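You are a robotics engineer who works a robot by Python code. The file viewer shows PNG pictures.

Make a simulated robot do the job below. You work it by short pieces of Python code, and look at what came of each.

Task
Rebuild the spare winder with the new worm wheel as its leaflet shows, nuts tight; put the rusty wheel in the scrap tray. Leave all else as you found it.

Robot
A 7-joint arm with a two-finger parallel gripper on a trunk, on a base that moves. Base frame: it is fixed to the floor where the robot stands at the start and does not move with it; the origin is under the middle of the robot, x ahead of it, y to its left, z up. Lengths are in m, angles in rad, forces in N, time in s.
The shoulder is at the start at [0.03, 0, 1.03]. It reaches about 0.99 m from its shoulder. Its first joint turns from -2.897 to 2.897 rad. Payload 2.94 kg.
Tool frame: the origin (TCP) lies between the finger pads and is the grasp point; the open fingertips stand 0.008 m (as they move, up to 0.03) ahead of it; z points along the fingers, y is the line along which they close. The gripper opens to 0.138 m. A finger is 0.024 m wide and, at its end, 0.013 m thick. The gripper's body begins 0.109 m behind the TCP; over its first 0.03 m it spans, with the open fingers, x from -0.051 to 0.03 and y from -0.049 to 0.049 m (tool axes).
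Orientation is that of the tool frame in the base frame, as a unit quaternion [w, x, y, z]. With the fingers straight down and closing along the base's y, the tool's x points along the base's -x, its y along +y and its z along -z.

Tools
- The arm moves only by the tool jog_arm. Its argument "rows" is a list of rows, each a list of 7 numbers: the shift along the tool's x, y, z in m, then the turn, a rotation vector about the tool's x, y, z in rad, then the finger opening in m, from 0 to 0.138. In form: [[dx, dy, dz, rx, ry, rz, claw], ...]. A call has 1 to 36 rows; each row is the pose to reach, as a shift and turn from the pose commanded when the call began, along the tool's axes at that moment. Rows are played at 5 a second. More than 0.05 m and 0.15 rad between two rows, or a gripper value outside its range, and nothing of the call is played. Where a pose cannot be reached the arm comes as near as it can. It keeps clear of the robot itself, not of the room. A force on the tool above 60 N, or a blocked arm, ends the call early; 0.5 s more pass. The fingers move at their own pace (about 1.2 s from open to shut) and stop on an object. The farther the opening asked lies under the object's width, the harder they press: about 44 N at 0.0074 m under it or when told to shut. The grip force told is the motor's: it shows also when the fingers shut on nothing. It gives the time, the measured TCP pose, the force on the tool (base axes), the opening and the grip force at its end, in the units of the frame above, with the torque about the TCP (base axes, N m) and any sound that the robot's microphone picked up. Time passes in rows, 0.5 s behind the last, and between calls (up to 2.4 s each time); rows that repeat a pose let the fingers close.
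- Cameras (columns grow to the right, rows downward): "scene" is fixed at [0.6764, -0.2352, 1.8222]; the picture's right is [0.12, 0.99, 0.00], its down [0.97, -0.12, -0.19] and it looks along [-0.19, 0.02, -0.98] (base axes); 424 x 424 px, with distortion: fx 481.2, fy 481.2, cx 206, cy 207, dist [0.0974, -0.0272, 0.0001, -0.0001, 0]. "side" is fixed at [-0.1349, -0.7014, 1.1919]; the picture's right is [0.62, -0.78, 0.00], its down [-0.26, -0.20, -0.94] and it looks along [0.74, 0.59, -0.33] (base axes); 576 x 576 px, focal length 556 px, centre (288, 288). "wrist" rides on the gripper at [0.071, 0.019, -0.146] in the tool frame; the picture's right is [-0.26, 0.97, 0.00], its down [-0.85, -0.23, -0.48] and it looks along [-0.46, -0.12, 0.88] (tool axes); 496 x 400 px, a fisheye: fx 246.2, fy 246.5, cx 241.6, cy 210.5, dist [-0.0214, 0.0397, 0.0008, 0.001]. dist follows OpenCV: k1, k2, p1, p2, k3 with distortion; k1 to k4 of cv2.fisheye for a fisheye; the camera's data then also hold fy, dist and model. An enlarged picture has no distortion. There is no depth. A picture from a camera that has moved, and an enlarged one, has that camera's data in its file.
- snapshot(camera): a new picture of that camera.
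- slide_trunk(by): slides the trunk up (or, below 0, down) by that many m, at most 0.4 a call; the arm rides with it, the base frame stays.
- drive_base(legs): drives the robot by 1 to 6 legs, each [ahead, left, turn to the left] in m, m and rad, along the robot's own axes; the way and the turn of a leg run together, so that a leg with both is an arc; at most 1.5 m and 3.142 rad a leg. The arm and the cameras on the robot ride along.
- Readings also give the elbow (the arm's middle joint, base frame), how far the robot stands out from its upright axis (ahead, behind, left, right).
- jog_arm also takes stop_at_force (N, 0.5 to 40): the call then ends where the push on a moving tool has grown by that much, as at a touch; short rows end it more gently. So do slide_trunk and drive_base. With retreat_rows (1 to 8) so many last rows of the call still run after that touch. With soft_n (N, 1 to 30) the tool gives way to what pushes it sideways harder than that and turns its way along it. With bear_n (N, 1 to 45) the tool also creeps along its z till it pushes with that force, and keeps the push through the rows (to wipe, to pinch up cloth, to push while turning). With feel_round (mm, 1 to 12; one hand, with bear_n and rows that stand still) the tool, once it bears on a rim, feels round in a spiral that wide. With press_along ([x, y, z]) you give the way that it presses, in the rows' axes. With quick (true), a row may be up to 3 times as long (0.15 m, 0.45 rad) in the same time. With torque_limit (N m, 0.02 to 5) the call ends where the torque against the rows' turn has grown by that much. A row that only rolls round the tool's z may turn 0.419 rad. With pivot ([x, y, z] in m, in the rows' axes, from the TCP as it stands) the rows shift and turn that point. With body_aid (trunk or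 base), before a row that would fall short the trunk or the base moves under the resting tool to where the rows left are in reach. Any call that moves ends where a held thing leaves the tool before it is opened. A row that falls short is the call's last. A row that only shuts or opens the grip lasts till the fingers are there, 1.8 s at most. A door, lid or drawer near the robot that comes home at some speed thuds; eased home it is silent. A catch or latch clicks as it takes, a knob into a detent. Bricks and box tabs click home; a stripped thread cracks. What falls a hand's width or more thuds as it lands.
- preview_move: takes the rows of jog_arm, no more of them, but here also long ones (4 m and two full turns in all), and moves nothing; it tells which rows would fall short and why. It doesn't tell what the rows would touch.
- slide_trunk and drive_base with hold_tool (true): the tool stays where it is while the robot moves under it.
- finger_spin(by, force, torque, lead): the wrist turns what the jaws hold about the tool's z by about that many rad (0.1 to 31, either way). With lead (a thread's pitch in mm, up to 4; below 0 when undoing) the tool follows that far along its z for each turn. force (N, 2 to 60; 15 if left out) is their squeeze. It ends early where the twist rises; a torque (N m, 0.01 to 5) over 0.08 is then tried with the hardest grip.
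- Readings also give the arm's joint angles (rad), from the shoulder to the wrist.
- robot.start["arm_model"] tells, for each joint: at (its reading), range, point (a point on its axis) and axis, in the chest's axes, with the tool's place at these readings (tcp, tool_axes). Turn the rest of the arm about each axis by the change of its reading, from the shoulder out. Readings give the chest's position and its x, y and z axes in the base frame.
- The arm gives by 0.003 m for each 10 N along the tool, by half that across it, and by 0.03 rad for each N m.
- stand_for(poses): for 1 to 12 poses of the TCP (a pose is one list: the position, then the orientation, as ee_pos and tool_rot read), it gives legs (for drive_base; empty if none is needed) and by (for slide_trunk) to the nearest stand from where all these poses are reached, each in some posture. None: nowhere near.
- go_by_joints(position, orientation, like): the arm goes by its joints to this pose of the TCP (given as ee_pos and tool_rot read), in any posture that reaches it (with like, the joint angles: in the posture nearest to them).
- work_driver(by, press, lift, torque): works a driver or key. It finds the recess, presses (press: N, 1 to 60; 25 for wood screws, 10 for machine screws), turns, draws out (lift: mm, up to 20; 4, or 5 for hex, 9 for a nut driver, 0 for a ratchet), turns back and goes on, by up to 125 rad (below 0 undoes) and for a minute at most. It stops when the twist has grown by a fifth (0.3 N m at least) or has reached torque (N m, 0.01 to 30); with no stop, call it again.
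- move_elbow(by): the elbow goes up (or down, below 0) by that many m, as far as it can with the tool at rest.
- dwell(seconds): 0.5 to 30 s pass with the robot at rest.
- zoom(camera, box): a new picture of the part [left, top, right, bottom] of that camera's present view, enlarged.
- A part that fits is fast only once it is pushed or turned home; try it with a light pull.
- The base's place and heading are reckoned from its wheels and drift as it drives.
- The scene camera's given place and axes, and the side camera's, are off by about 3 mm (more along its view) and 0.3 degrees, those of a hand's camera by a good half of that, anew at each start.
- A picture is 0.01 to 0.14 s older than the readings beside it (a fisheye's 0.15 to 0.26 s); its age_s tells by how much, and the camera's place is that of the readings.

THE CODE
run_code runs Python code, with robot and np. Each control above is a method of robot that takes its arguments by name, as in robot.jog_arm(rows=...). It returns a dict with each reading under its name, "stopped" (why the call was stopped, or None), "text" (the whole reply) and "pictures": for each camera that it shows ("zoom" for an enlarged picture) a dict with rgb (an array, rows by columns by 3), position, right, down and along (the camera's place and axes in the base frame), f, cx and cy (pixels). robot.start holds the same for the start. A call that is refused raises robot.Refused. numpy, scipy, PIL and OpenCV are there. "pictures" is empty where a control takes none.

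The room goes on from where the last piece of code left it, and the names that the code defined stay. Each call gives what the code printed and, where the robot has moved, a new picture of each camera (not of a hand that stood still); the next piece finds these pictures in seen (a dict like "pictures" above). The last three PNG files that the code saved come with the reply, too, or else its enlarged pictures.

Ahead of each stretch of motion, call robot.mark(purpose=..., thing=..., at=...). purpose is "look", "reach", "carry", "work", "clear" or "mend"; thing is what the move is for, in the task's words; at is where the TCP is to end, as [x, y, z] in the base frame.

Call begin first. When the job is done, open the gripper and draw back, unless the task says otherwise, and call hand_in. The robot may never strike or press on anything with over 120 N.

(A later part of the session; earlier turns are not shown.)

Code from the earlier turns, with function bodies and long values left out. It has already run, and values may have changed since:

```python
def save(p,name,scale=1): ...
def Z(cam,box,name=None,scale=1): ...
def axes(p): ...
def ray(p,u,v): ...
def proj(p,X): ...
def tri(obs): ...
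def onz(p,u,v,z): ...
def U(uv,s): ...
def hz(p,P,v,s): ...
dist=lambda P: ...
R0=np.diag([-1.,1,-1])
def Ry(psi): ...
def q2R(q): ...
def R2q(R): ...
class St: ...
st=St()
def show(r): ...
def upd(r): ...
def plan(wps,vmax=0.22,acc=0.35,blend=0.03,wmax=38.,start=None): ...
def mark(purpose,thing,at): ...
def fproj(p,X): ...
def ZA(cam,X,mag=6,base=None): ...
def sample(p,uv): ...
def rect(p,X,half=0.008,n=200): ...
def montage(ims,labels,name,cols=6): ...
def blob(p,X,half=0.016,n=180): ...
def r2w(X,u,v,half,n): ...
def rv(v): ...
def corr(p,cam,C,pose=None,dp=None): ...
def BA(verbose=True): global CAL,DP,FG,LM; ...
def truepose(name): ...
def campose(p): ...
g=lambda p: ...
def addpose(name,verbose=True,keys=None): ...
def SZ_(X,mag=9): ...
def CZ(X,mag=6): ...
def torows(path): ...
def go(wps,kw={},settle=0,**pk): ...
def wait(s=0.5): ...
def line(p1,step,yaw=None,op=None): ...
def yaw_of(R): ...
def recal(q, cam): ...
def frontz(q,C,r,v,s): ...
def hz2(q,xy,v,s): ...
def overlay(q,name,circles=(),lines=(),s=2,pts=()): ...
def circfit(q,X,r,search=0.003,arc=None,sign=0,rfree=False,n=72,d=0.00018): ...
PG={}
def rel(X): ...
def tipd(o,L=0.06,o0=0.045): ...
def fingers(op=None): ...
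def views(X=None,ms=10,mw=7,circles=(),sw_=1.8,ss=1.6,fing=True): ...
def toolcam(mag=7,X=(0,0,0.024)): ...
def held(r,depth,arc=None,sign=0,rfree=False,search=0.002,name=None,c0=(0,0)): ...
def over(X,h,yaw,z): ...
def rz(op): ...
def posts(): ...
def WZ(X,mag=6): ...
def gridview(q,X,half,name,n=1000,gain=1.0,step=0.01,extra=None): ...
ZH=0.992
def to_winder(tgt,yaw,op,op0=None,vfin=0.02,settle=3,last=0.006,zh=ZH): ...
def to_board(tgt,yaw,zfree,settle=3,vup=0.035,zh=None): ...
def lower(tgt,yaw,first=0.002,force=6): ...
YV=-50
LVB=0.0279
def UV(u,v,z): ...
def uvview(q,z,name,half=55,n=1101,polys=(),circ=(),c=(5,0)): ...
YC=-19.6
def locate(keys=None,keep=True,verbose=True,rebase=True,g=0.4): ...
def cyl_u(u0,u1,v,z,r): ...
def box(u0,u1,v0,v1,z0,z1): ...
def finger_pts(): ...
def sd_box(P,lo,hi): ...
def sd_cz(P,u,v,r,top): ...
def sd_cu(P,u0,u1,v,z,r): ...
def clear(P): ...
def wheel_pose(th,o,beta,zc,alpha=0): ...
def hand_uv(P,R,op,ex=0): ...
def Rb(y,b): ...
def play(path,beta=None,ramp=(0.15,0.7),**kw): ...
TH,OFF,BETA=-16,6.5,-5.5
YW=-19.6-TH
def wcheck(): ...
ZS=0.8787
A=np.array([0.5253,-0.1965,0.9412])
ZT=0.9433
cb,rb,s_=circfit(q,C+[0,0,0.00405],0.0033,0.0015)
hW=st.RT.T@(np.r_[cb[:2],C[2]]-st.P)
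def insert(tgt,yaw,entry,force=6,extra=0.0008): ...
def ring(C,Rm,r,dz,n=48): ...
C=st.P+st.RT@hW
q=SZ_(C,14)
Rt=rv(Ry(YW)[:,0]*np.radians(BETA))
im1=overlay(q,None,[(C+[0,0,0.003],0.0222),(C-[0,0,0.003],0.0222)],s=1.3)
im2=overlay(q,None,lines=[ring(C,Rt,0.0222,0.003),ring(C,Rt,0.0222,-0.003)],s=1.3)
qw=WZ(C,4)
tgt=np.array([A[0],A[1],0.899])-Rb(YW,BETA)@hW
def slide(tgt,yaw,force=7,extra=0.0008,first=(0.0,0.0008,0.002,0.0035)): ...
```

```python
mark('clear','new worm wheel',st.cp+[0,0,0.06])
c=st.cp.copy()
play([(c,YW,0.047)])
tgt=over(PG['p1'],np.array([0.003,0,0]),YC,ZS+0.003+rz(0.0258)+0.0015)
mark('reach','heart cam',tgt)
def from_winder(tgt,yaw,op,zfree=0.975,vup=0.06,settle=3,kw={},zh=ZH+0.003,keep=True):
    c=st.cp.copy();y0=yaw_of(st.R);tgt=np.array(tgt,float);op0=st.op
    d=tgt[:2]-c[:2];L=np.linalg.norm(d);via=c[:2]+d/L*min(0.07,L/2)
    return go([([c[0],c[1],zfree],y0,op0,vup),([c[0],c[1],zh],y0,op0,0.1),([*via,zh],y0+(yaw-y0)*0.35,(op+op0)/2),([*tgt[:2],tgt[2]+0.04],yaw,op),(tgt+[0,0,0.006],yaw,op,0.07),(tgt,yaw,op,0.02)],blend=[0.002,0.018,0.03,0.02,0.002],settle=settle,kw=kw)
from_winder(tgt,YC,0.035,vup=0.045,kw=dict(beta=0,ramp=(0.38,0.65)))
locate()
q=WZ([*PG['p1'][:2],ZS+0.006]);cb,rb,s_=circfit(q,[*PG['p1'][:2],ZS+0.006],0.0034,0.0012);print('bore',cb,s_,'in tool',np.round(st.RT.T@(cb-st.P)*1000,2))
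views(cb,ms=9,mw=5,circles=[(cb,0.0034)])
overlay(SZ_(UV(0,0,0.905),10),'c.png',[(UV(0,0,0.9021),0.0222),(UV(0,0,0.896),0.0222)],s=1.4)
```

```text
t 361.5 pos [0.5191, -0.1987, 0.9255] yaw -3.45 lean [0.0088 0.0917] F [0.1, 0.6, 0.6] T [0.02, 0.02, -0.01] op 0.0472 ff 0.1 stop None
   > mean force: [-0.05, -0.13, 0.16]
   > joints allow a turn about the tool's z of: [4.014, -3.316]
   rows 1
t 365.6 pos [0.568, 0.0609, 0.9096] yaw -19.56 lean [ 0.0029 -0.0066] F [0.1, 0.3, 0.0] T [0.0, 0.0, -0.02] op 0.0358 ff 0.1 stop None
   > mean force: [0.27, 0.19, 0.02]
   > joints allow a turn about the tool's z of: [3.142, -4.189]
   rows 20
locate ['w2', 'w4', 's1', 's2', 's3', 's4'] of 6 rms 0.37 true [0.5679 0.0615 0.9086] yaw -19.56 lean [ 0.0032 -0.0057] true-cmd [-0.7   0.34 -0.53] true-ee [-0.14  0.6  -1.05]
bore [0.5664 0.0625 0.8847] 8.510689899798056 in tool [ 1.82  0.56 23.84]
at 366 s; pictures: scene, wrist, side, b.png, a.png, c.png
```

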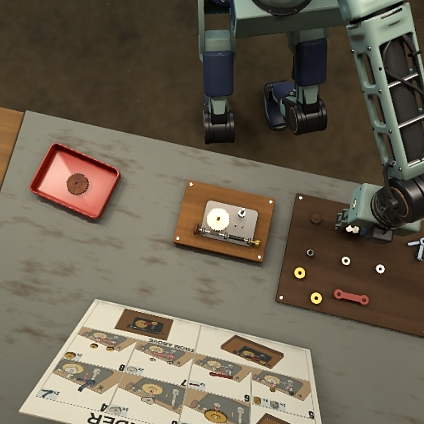

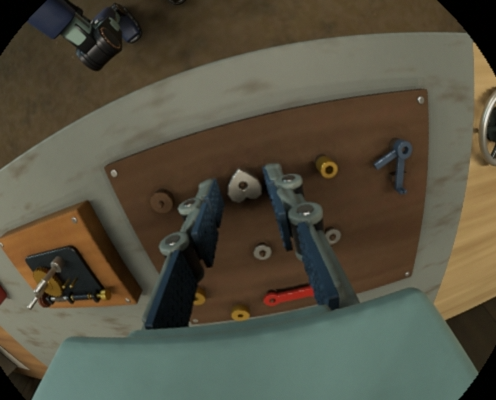

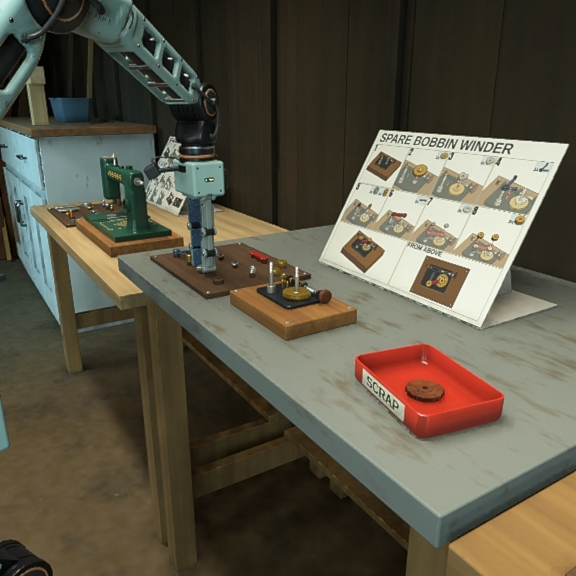

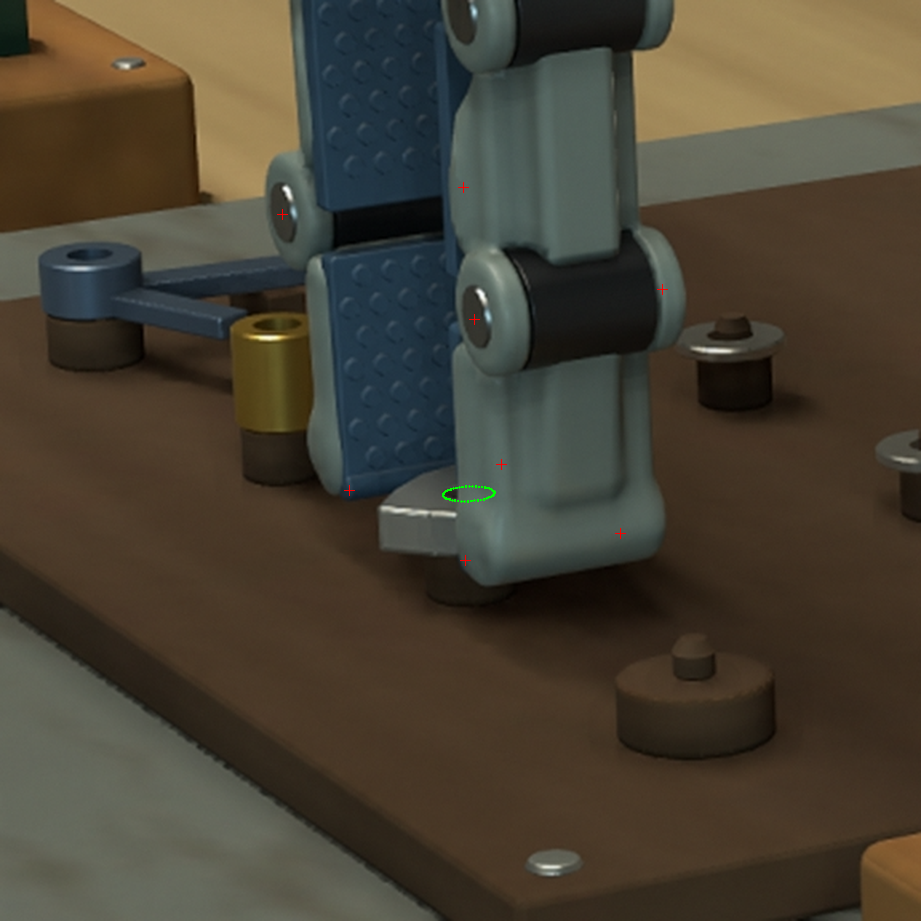

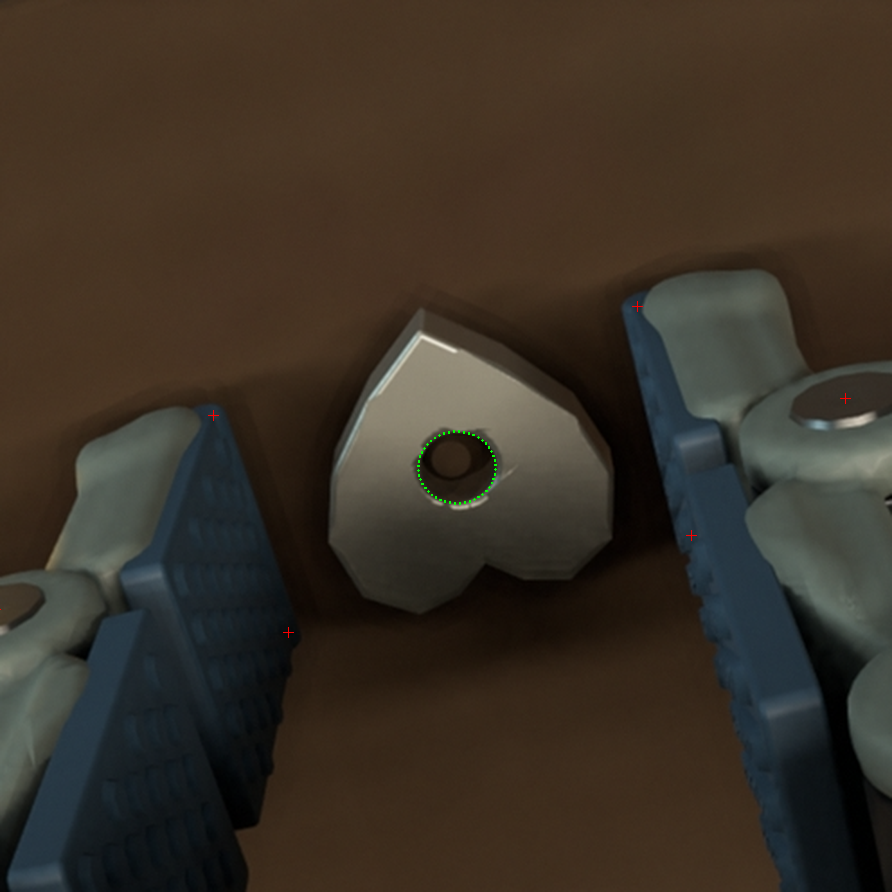

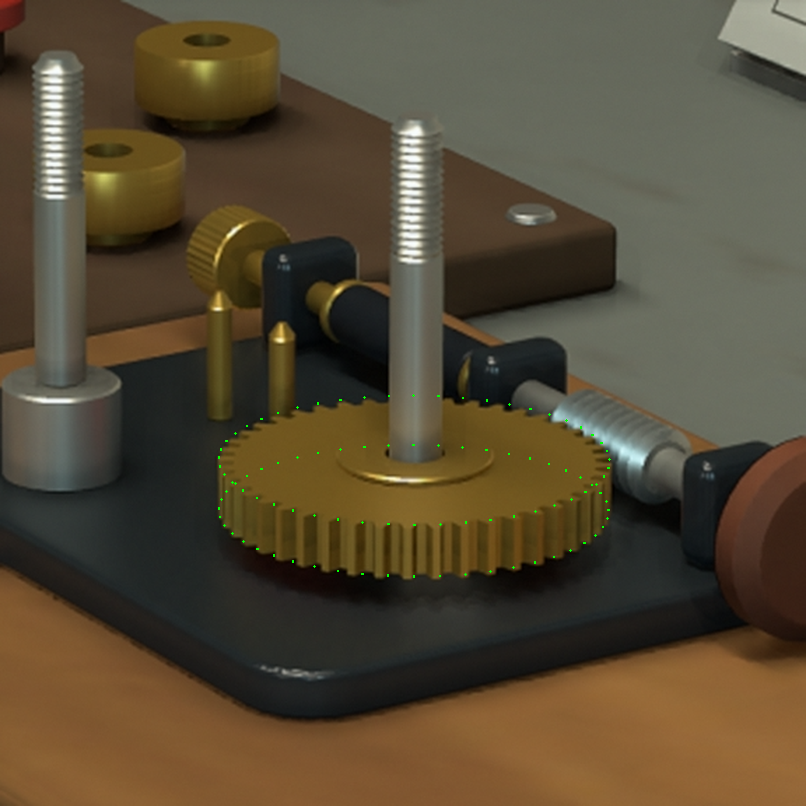

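```python
c=over(cb,np.array([0.0025,0,0]),YC,0.9076)
mark('reach','heart cam',c)
play([(c,YC,0.031),(c,YC,0.031),(c,YC,0.0195),(c,YC,0.0195)])
locate(rebase=False,keep=False);assert st.r['finger_force']>10
dtop=st.P[2]-(ZS+0.006);CMB=dtop+0.006
h=held(0.0034,dtop,search=0.0015,c0=(-0.0025,0))
def to_post(tgt,yaw,settle=3):
    c=st.cp.copy();y0=yaw_of(st.R);tgt=np.array(tgt,float);op=st.op;zh=tgt[2]+0.02
    d=tgt[:2]-c[:2];L=np.linalg.norm(d);via=tgt[:2]-d/L*min(0.08,L/2)
    return go([(c+[0,0,0.009],y0,op,0.03),(c+[0,0,0.055],y0+(yaw-y0)*0.05,op,0.13),([*via,zh],yaw-(yaw-y0)*0.2,op),([*tgt[:2],zh],yaw,op),(tgt+[0,0,0.005],yaw,op,0.05),(tgt,yaw,op,0.015)],blend=[0.002,0.03,0.03,0.012,0.002],vmax=0.2,settle=settle)
tgt=over(A,h,YC,ZT+0.004+CMB)
mark('carry','heart cam',tgt)
to_post(tgt,YC)
locate()
h=held(0.0034,dtop,search=0.0015,c0=(-0.0025,0))
hb=np.array([h[0],h[1],CMB])
print('post - bore',np.round((np.r_[A[:2],ZT]-st.P-st.RT@hb)*1000,2))
views([*A[:2],ZT+0.004],ms=10,mw=5,circles=[(st.P+st.RT@h,0.0034),(st.P+st.RT@hb,0.0034),([*A[:2],ZT],0.0018,(255,0,0)),([*A[:2],0.9031],0.0087,(255,0,0))],fing=False)
```

```text
t 367.0 pos [0.5679, 0.0615, 0.908] yaw -19.45 lean [ 0.002  -0.0003] F [0.4, 0.1, 0.2] T [0.0, -0.01, -0.01] op 0.0262 ff 26.2 stop None
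   > joints allow a turn about the tool's z of: [3.142, -4.189]
   rows 4
locate ['w2', 'w4', 's1', 's3', 's4'] of 5 rms 0.42 true [0.5683 0.0615 0.9073] yaw -19.56 lean [0.0037 0.003 ] true-cmd [-0.47 -0.21 -0.34] true-ee [ 0.39 -0.05 -0.74]
held centre in the tool, mm [ 2.78 -0.25 22.56] r 3.4
t 370.5 pos [0.5285, -0.197, 0.976] yaw -19.45 lean [-0.003  -0.0056] F [0.4, 0.3, -0.4] T [0.02, -0.02, 0.01] op 0.0262 ff 26.8 stop None
   > mean force: [-0.23, 0.07, -0.03]
   > joints allow a turn about the tool's z of: [3.142, -3.665]
   rows 17
locate ['w1', 'w2', 'w4', 's1', 's2'] of 5 rms 0.12 true [ 0.5285 -0.197   0.9756] yaw -19.54 lean [-0.0028 -0.0023] true-cmd [ 0.48  0.17 -0.28] true-ee [-0.03 -0.02 -0.42]
held centre in the tool, mm [ 2.8  -0.32 22.56] r 3.4
post - bore [-0.34 -0.04 -3.72]
at 371 s; pictures: scene, wrist, side, b.png, a.png
```

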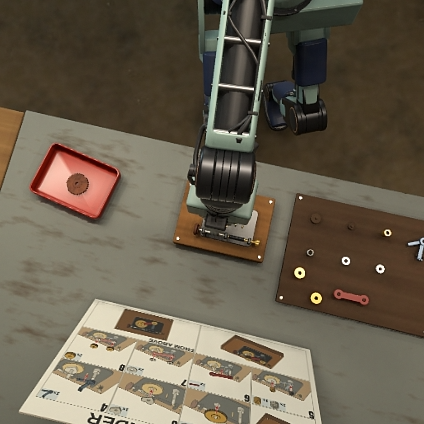

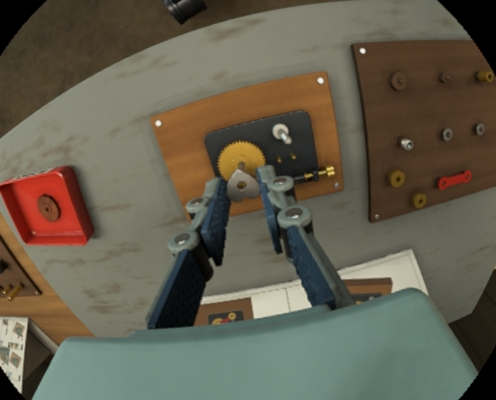

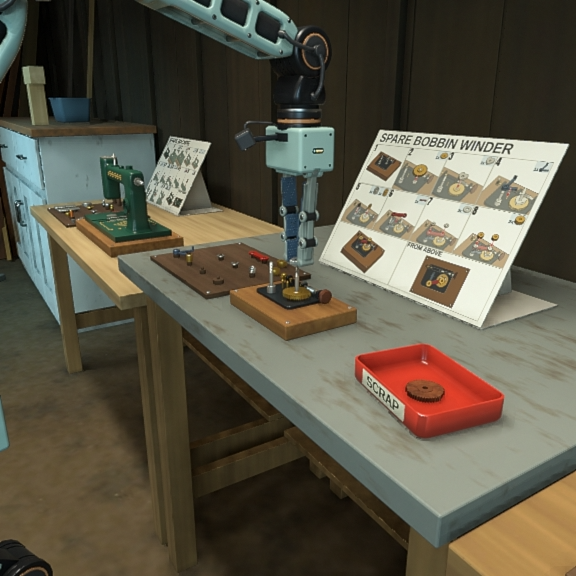

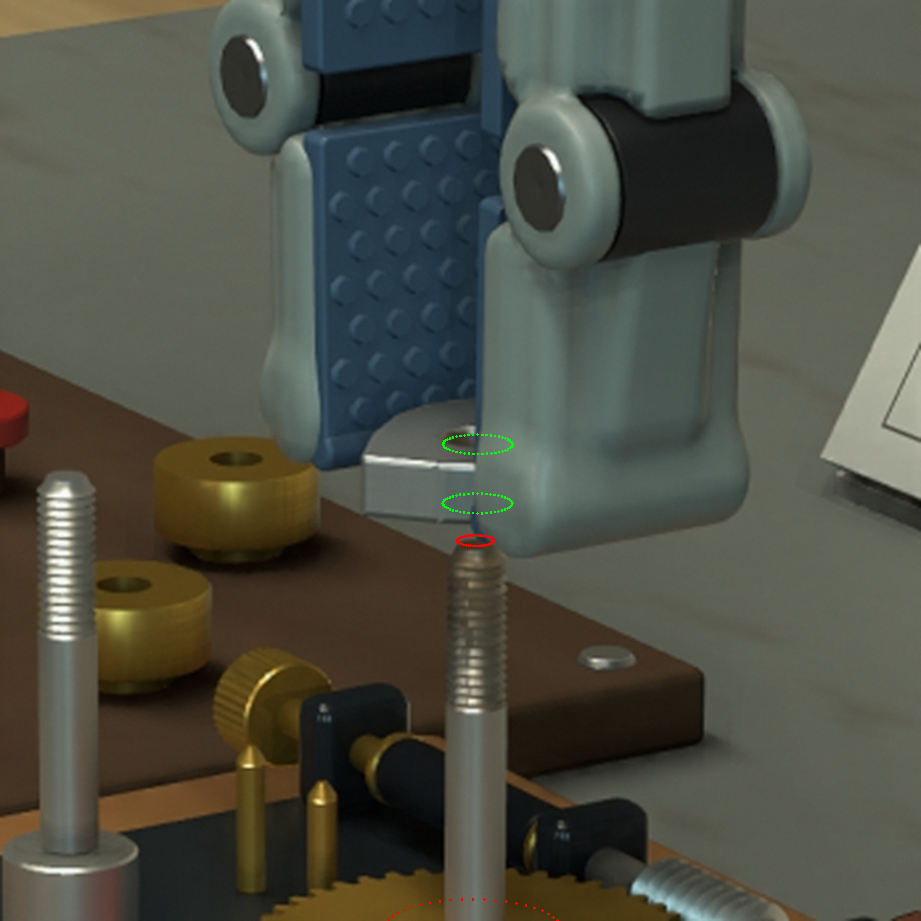

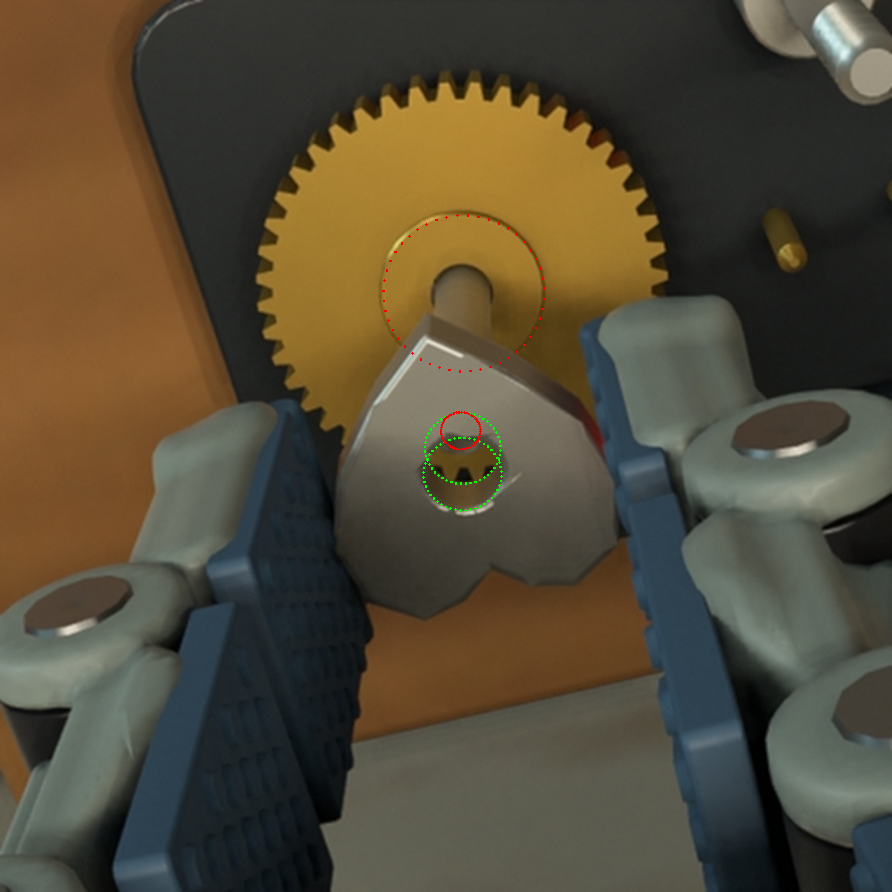

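```python
tgt=over(A,hb,YC,0.9032+CMB)
print(tgt,st.cp)
mark('carry','heart cam',tgt)
r=insert(tgt,YC,ZT+CMB)
print(r['stopped'],r['force'],r['ee_pos'],r['opening'])
locate(rebase=False,keep=False)
views(np.r_[A[:2],0.912],ms=9,mw=5,circles=[(np.r_[A[:2],0.9093],0.003)])
```

```text
[ 0.528  -0.1971  0.9318] [ 0.5285 -0.197   0.9756]
t 373.4 pos [0.5289, -0.1978, 0.9555] yaw -19.45 lean [-0.003  -0.0056] F [-0.3, 0.2, -0.5] T [-0.01, 0.01, -0.02] op 0.0262 ff 26.3 stop stopped in row 12: the force on the tool changed by as much as was asked; the commanded pose now lies on the row's line, as far along as the tool got
   > joints allow a turn about the tool's z of: [3.142, -3.665]
   > stopped in row 12: the force on the tool changed by as much as was asked; the commanded pose now lies on the row's line, as far along as the tool got
   rows 18
stopped in row 12: the force on the tool changed by as much as was asked; the commanded pose now lies on the row's line, as far along as the tool got [-0.3, 0.2, -0.5] [0.5289, -0.1978, 0.9555] 0.0262
locate ['w1', 'w2', 'w4', 's1', 's2'] of 5 rms 0.18 true [ 0.528  -0.198   0.9547] yaw -19.56 lean [-0.0016 -0.0021] true-cmd [-0.04 -0.86 -0.2 ] true-ee [-0.89 -0.19 -0.8 ]
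at 373 s; pictures: scene, wrist, side, b.png, a.png
```

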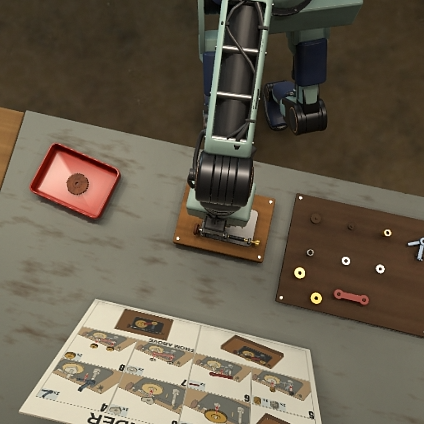

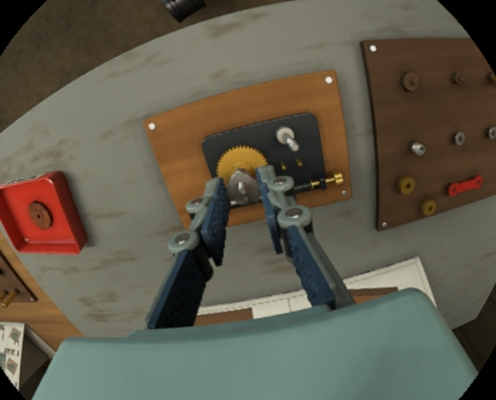

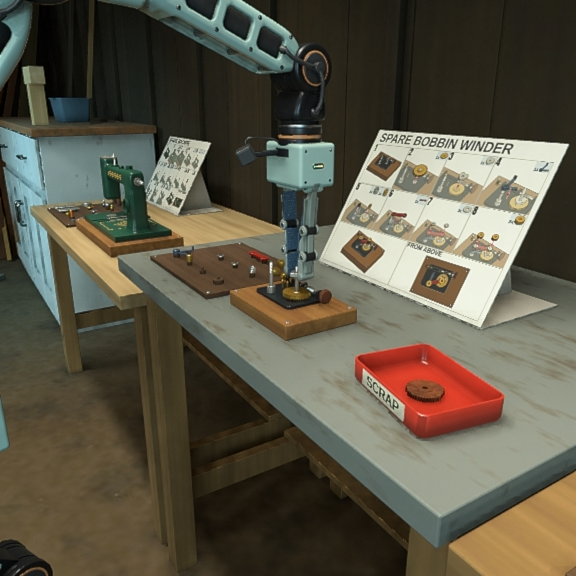

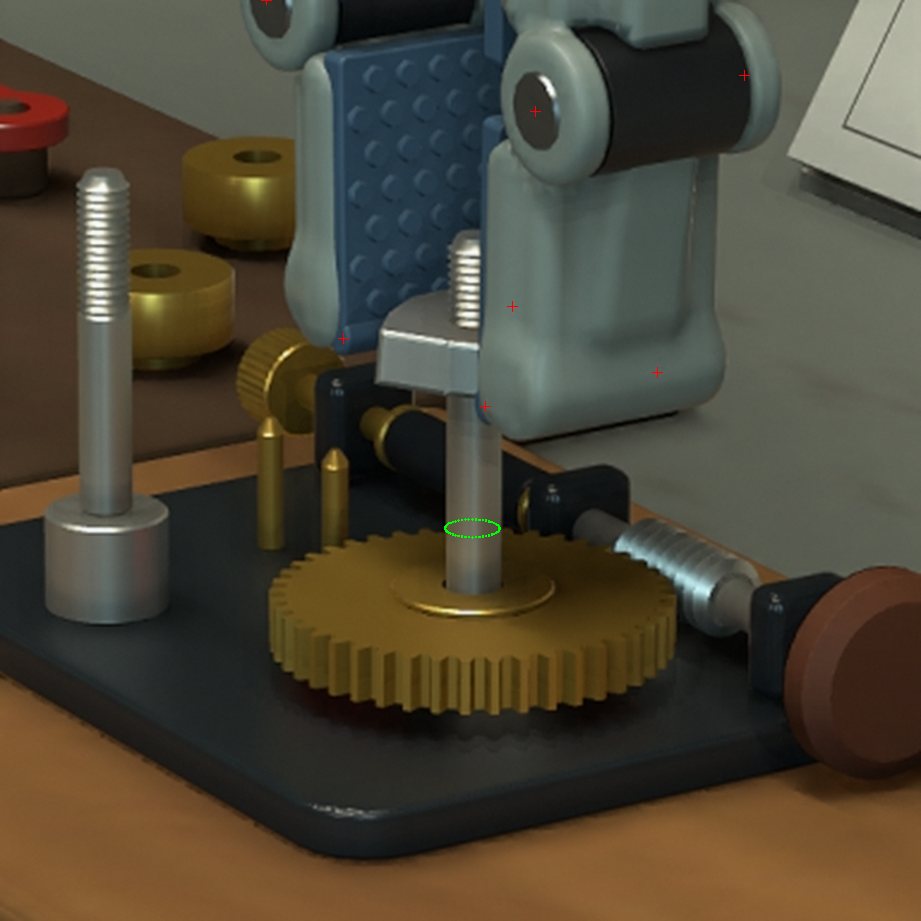

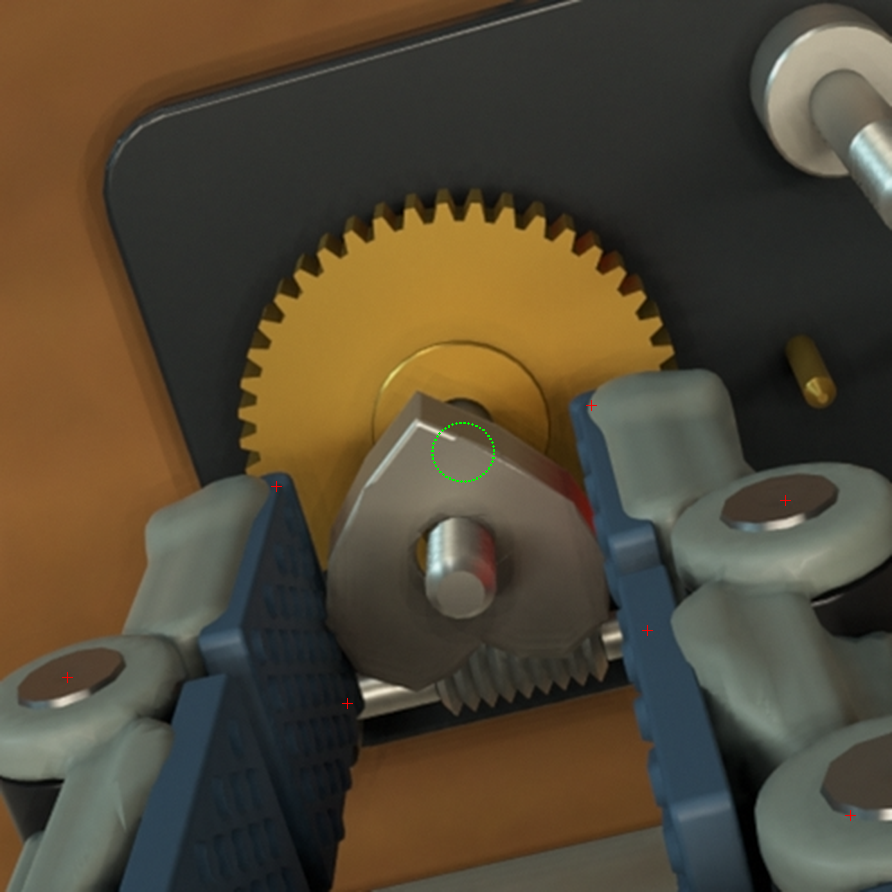

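```python
st.cp=st.P.copy()
mark('carry','heart cam',tgt)
r=slide(tgt,YC)
print(r['stopped'],r['force'],r['ee_pos'],r['opening'])
locate(rebase=False,keep=False)
views(np.r_[A[:2],0.912],ms=9,mw=5,circles=[(np.r_[A[:2],0.9093],0.003)])
```

```text
t 376.1 pos [0.528, -0.1971, 0.9333] yaw -19.45 lean [-0.003  -0.0056] F [-0.3, -0.1, 0.3] T [-0.01, 0.01, -0.01] op 0.0262 ff 26.6 stop None
   > joints allow a turn about the tool's z of: [3.665, -3.665]
   rows 12
None [-0.3, -0.1, 0.3] [0.528, -0.1971, 0.9333] 0.0262
locate ['w1', 'w2', 'w4', 's1', 's2'] of 5 rms 0.16 true [ 0.5284 -0.1971  0.9317] yaw -19.56 lean [-0.002  -0.0036] true-cmd [0.35 0.03 0.76] true-ee [ 0.4  -0.   -1.58]
at 376 s; pictures: scene, wrist, side, b.png, a.png
```

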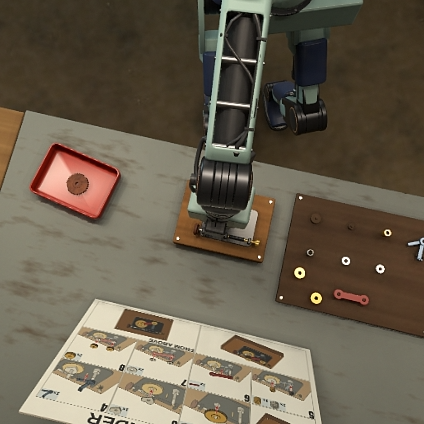

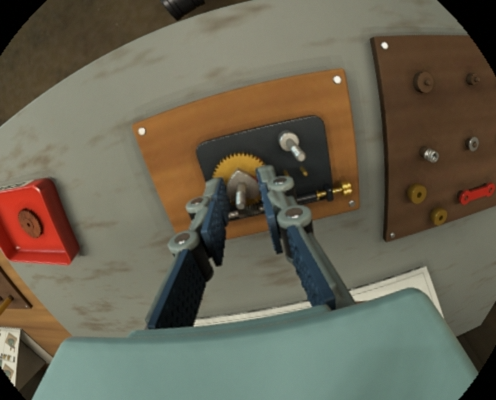

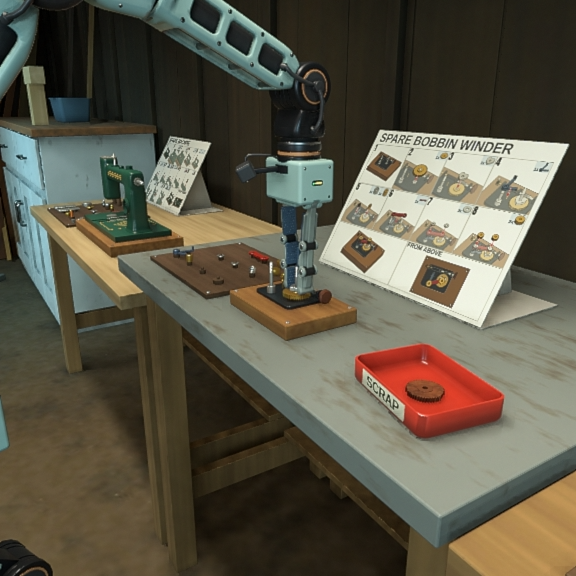

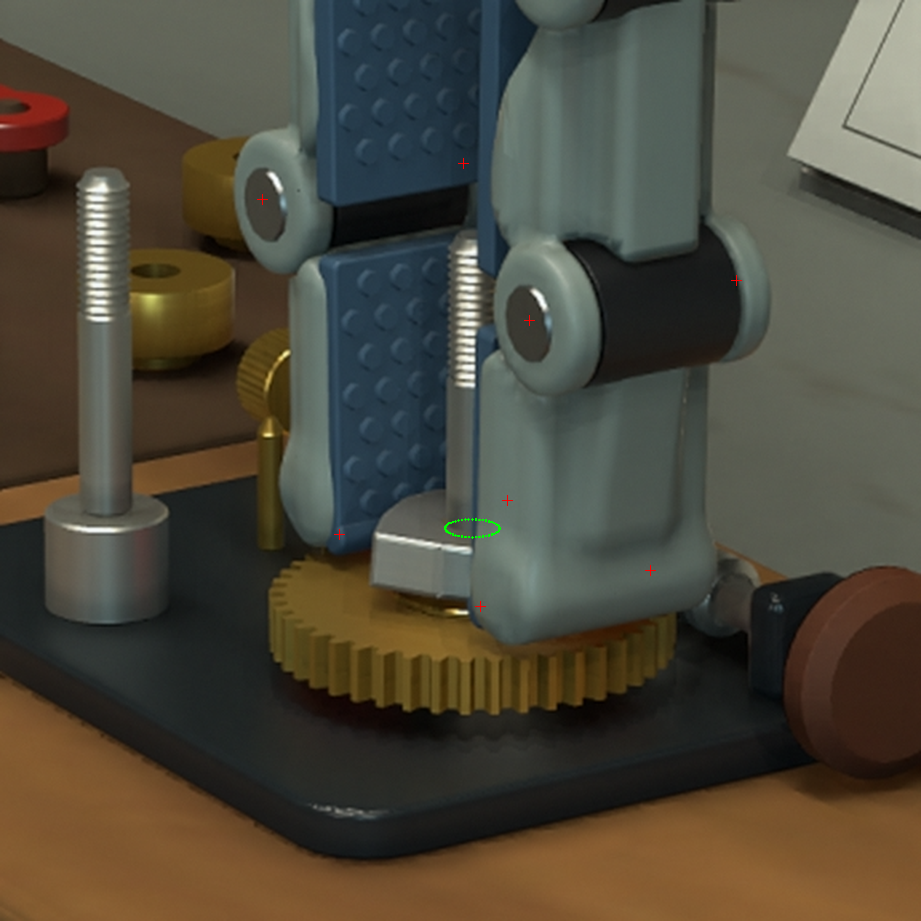

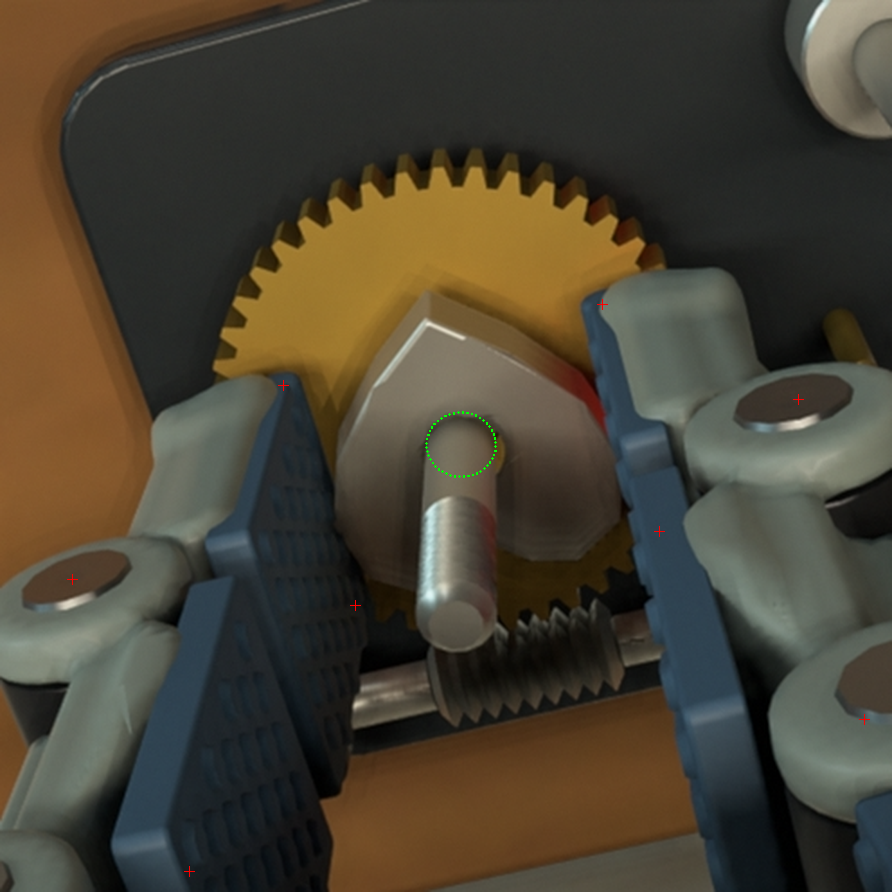

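```python
print(PG, YV, LVB)
q=CZ(np.r_[PG['p3'][:2],0.885],6)
overlay(q,'a.png',[(np.r_[PG['p3'][:2],0.8868],0.007)],s=2)
z=robot.zoom(camera='side',box=[330,130,570,330])
save(z['pictures']['zoom'],'b.png',2)
```

```text
{'p1': array([0.5657, 0.0622, 0.8833]), 'p2': array([0.5877, 0.1234, 0.8833]), 'p3': array([0.6115, 0.1894, 0.8833]), 'q1': array([ 0.6082, -0.0274,  0.8833]), 'q2': array([0.6317, 0.0385, 0.8833]), 'q3': array([0.6539, 0.0999, 0.8833]), 'r1': array([0.692 , 0.0133, 0.8833]), 'r2': array([0.7079, 0.0581, 0.8833])} -50 0.0279
at 376 s; pictures: a.png, b.png
```

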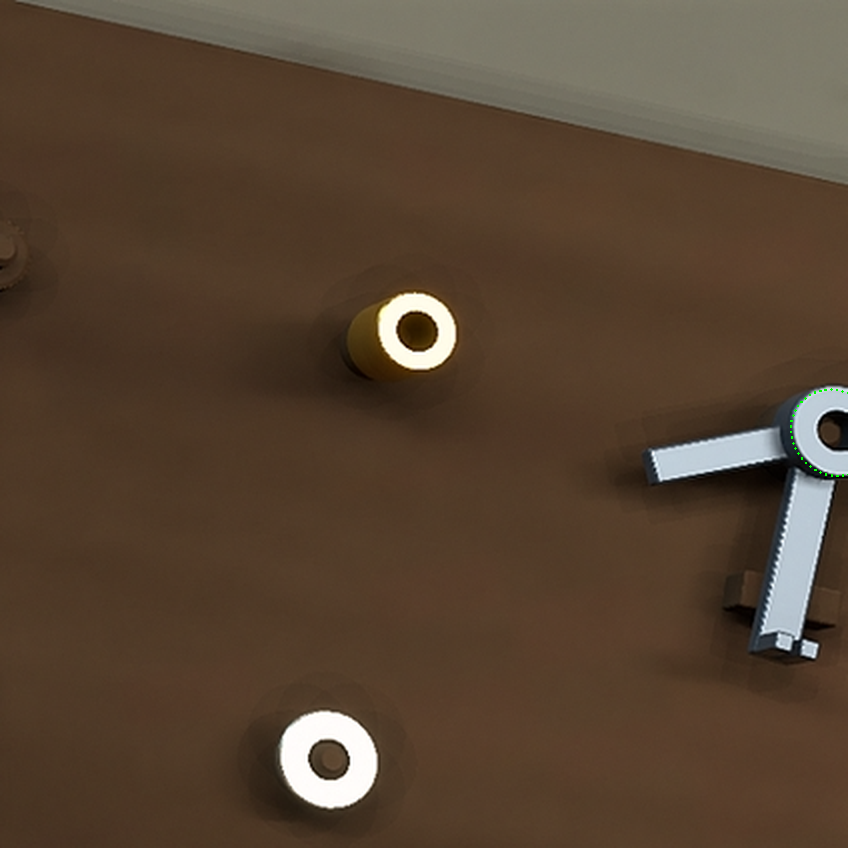

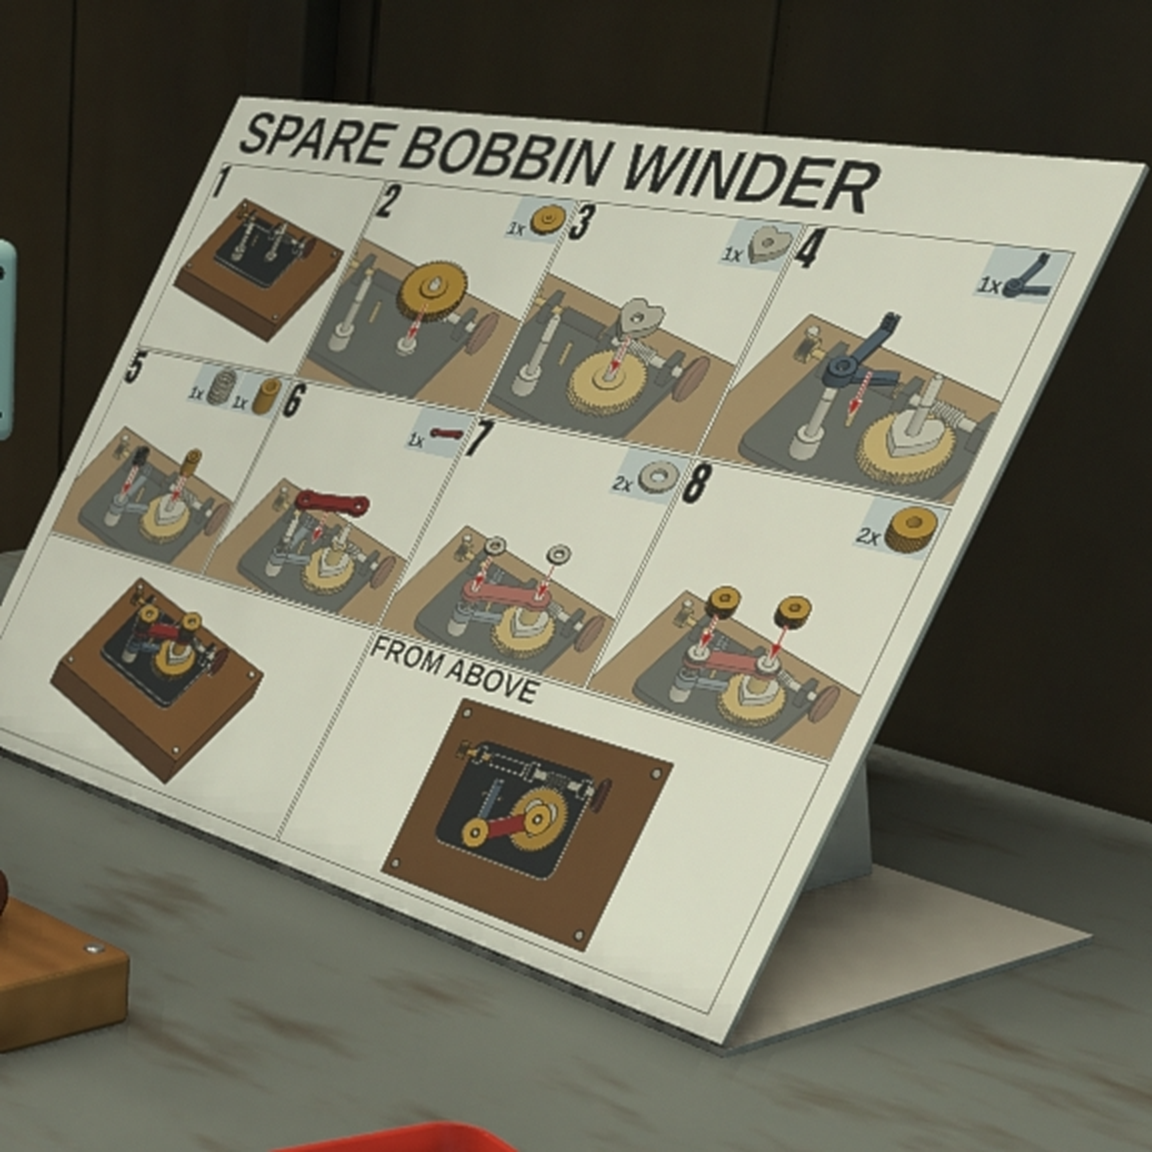

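```python
Xl=np.r_[PG['p3'][:2],0.8868]
qL=CZ(Xl+[0.012,-0.012,0],6)
c,r_,s_=circfit(qL,Xl,0.007,0.002,arc=[(140,330)],sign=1,rfree=True);print(c,r_,s_)
c2,r2,s_=circfit(qL,Xl,0.0034,0.002,arc=[(140,360)],sign=-1,rfree=True);print(c2,r2,s_)
dl=lambda a,L,X=Xl:[X,X+L*np.array([np.cos(np.radians(a)),np.sin(np.radians(a)),0])]
gridview(qL,Xl+[0.012,-0.012,-0.001],0.03,'a.png',extra=[dl(-19.5,0.04),dl(-89,0.03)])
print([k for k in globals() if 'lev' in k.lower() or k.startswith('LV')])
```

```text
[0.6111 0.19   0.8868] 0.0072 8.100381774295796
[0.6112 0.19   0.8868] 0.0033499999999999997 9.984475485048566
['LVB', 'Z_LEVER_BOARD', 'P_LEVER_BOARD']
at 376 s; pictures: a.png
```

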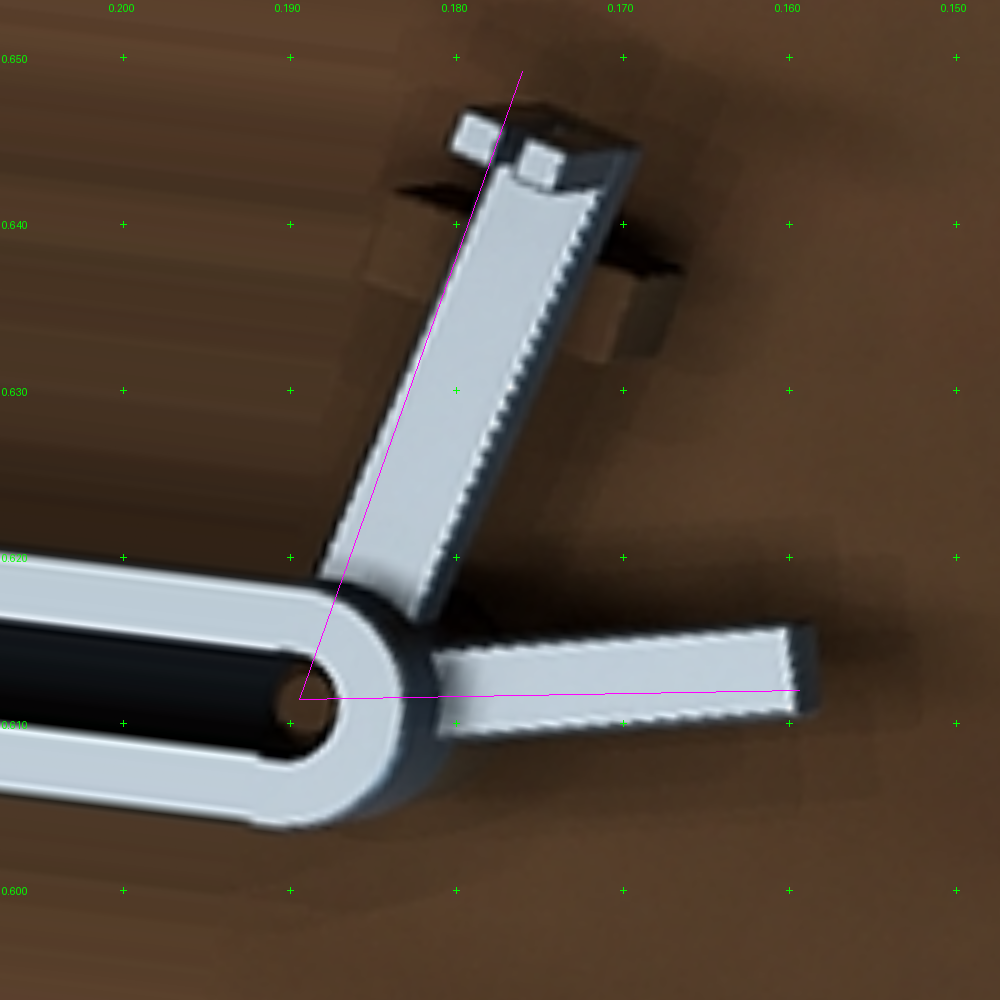

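```python
mark('clear','heart cam',st.cp+[0,0,0.045])
play([(st.cp+[0,0,0.0005],YC,0.033)])
YV2=-52.5
HL=np.array([-0.0073,0,0])
XL=np.array([0.6113,0.1897])
gl=over(XL,HL,YV2,ZS+LVB)
mark('reach','lever',gl)
r=from_winder(gl+[0,0,0.0015],YV2,0.0235)
locate()
views(np.r_[XL,0.885],ms=12,mw=5,circles=[(np.r_[XL,0.8868],0.007)])
```

```text
t 376.6 pos [0.528, -0.1971, 0.9332] yaw -19.45 lean [-0.003  -0.0056] F [-0.2, 0.4, 0.1] T [0.0, -0.03, -0.02] op 0.0326 ff 0.1 stop None
   > joints allow a turn about the tool's z of: [3.665, -3.665]
   rows 1
t 380.9 pos [0.6067, 0.1944, 0.9081] yaw -51.95 lean [0. 0.] F [-0.1, -0.5, 0.0] T [-0.02, -0.02, -0.03] op 0.0242 ff 0.0 stop None
   > mean force: [0.06, 0.21, -0.2]
   > joints allow a turn about the tool's z of: [1.92, -4.712]
   rows 21
locate ['s1', 's3', 's4'] of 3 rms 0.10 true [0.6064 0.1965 0.9071] yaw -52.03 lean [0.0017 0.0022] true-cmd [-0.42  1.05 -0.97] true-ee [-0.27  2.14 -0.97]
at 381 s; pictures: scene, wrist, side, b.png, a.png
```

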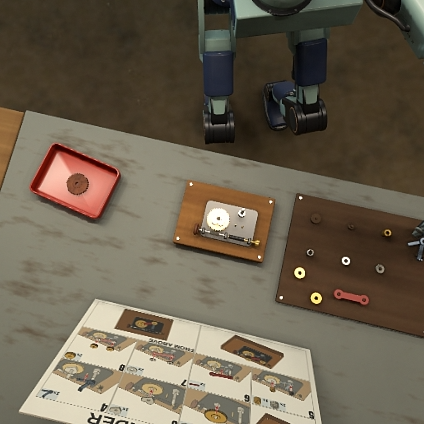

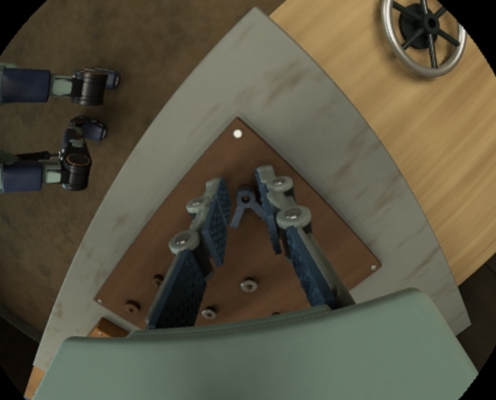

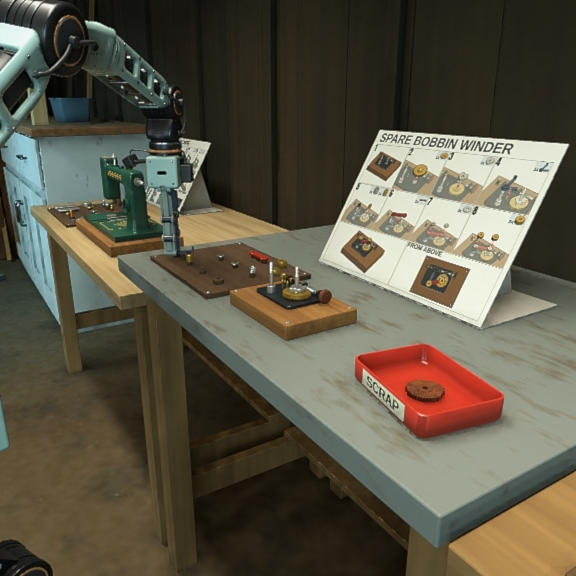

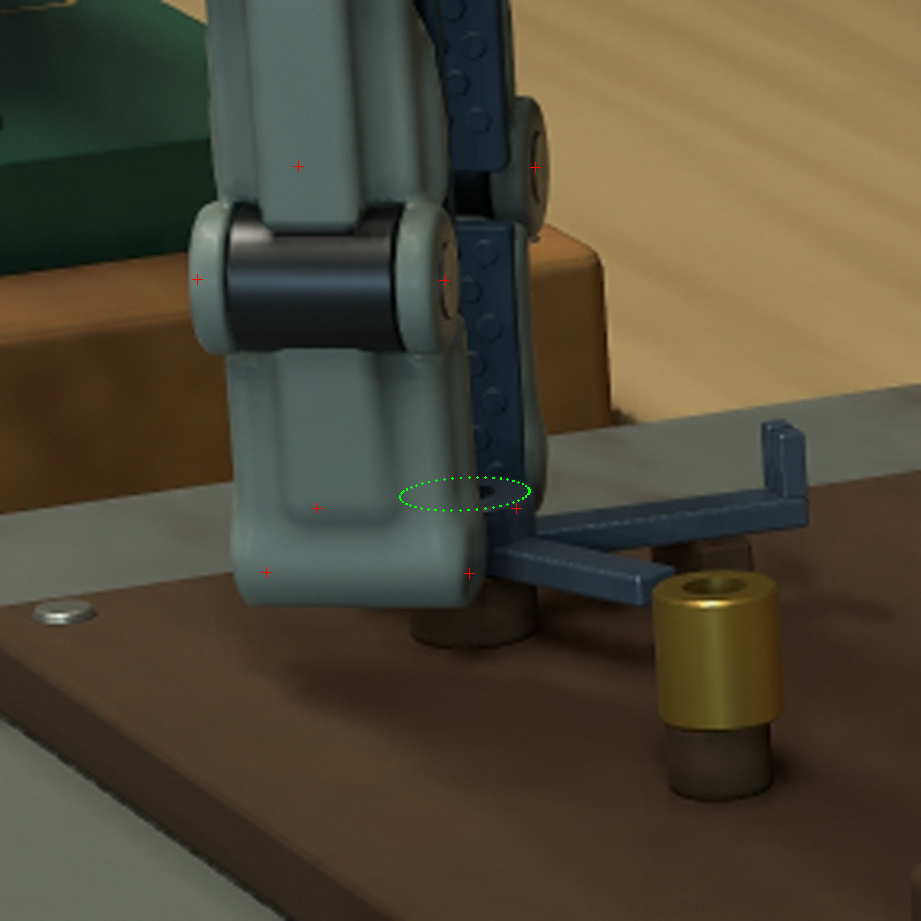

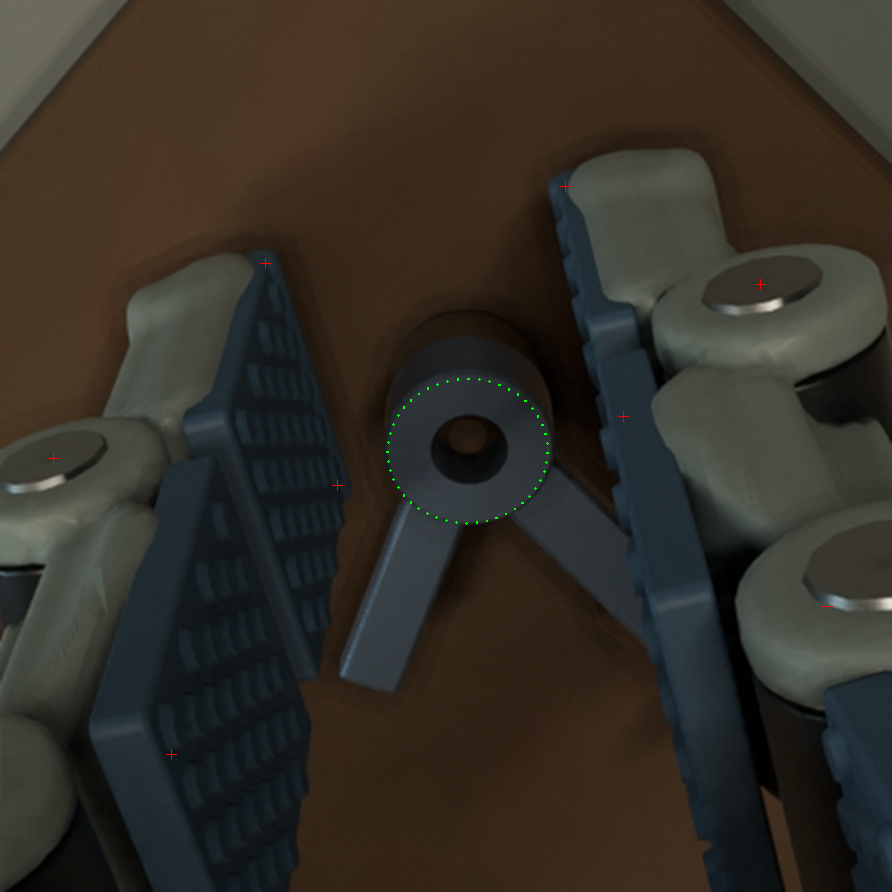

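```python
h=held(0.00335,st.P[2]-0.8868,c0=(0.008,0),sign=-1,name='a.png')
print('hub in base', st.P+st.RT@h)
qT=toolcam(5)
def armlines(qT,h,depth,name,angs):
    c=R0.T@h; c=np.array([c[0],c[1],-depth])
    ex=[]
    for a,w,L in angs:
        e=np.array([np.cos(np.radians(a)),np.sin(np.radians(a)),0]);n=np.array([-e[1],e[0],0])
        ex.append([c+n*w,c+n*w+e*L,c-n*w+e*L,c-n*w])
    gridview(qT,c+[0.012,0,0],0.03,name,extra=ex)
armlines(qT,h,st.P[2]-0.8835,'b.png',[(-22.9+52.0,0.003,0.036),(-85.9+52.0,0.0025,0.031)])
```

```text
held centre in the tool, mm [-8.23 -0.2  20.33] r 3.35
hub in base [0.6114 0.19   0.8868]
at 381 s; pictures: a.png, b.png
```

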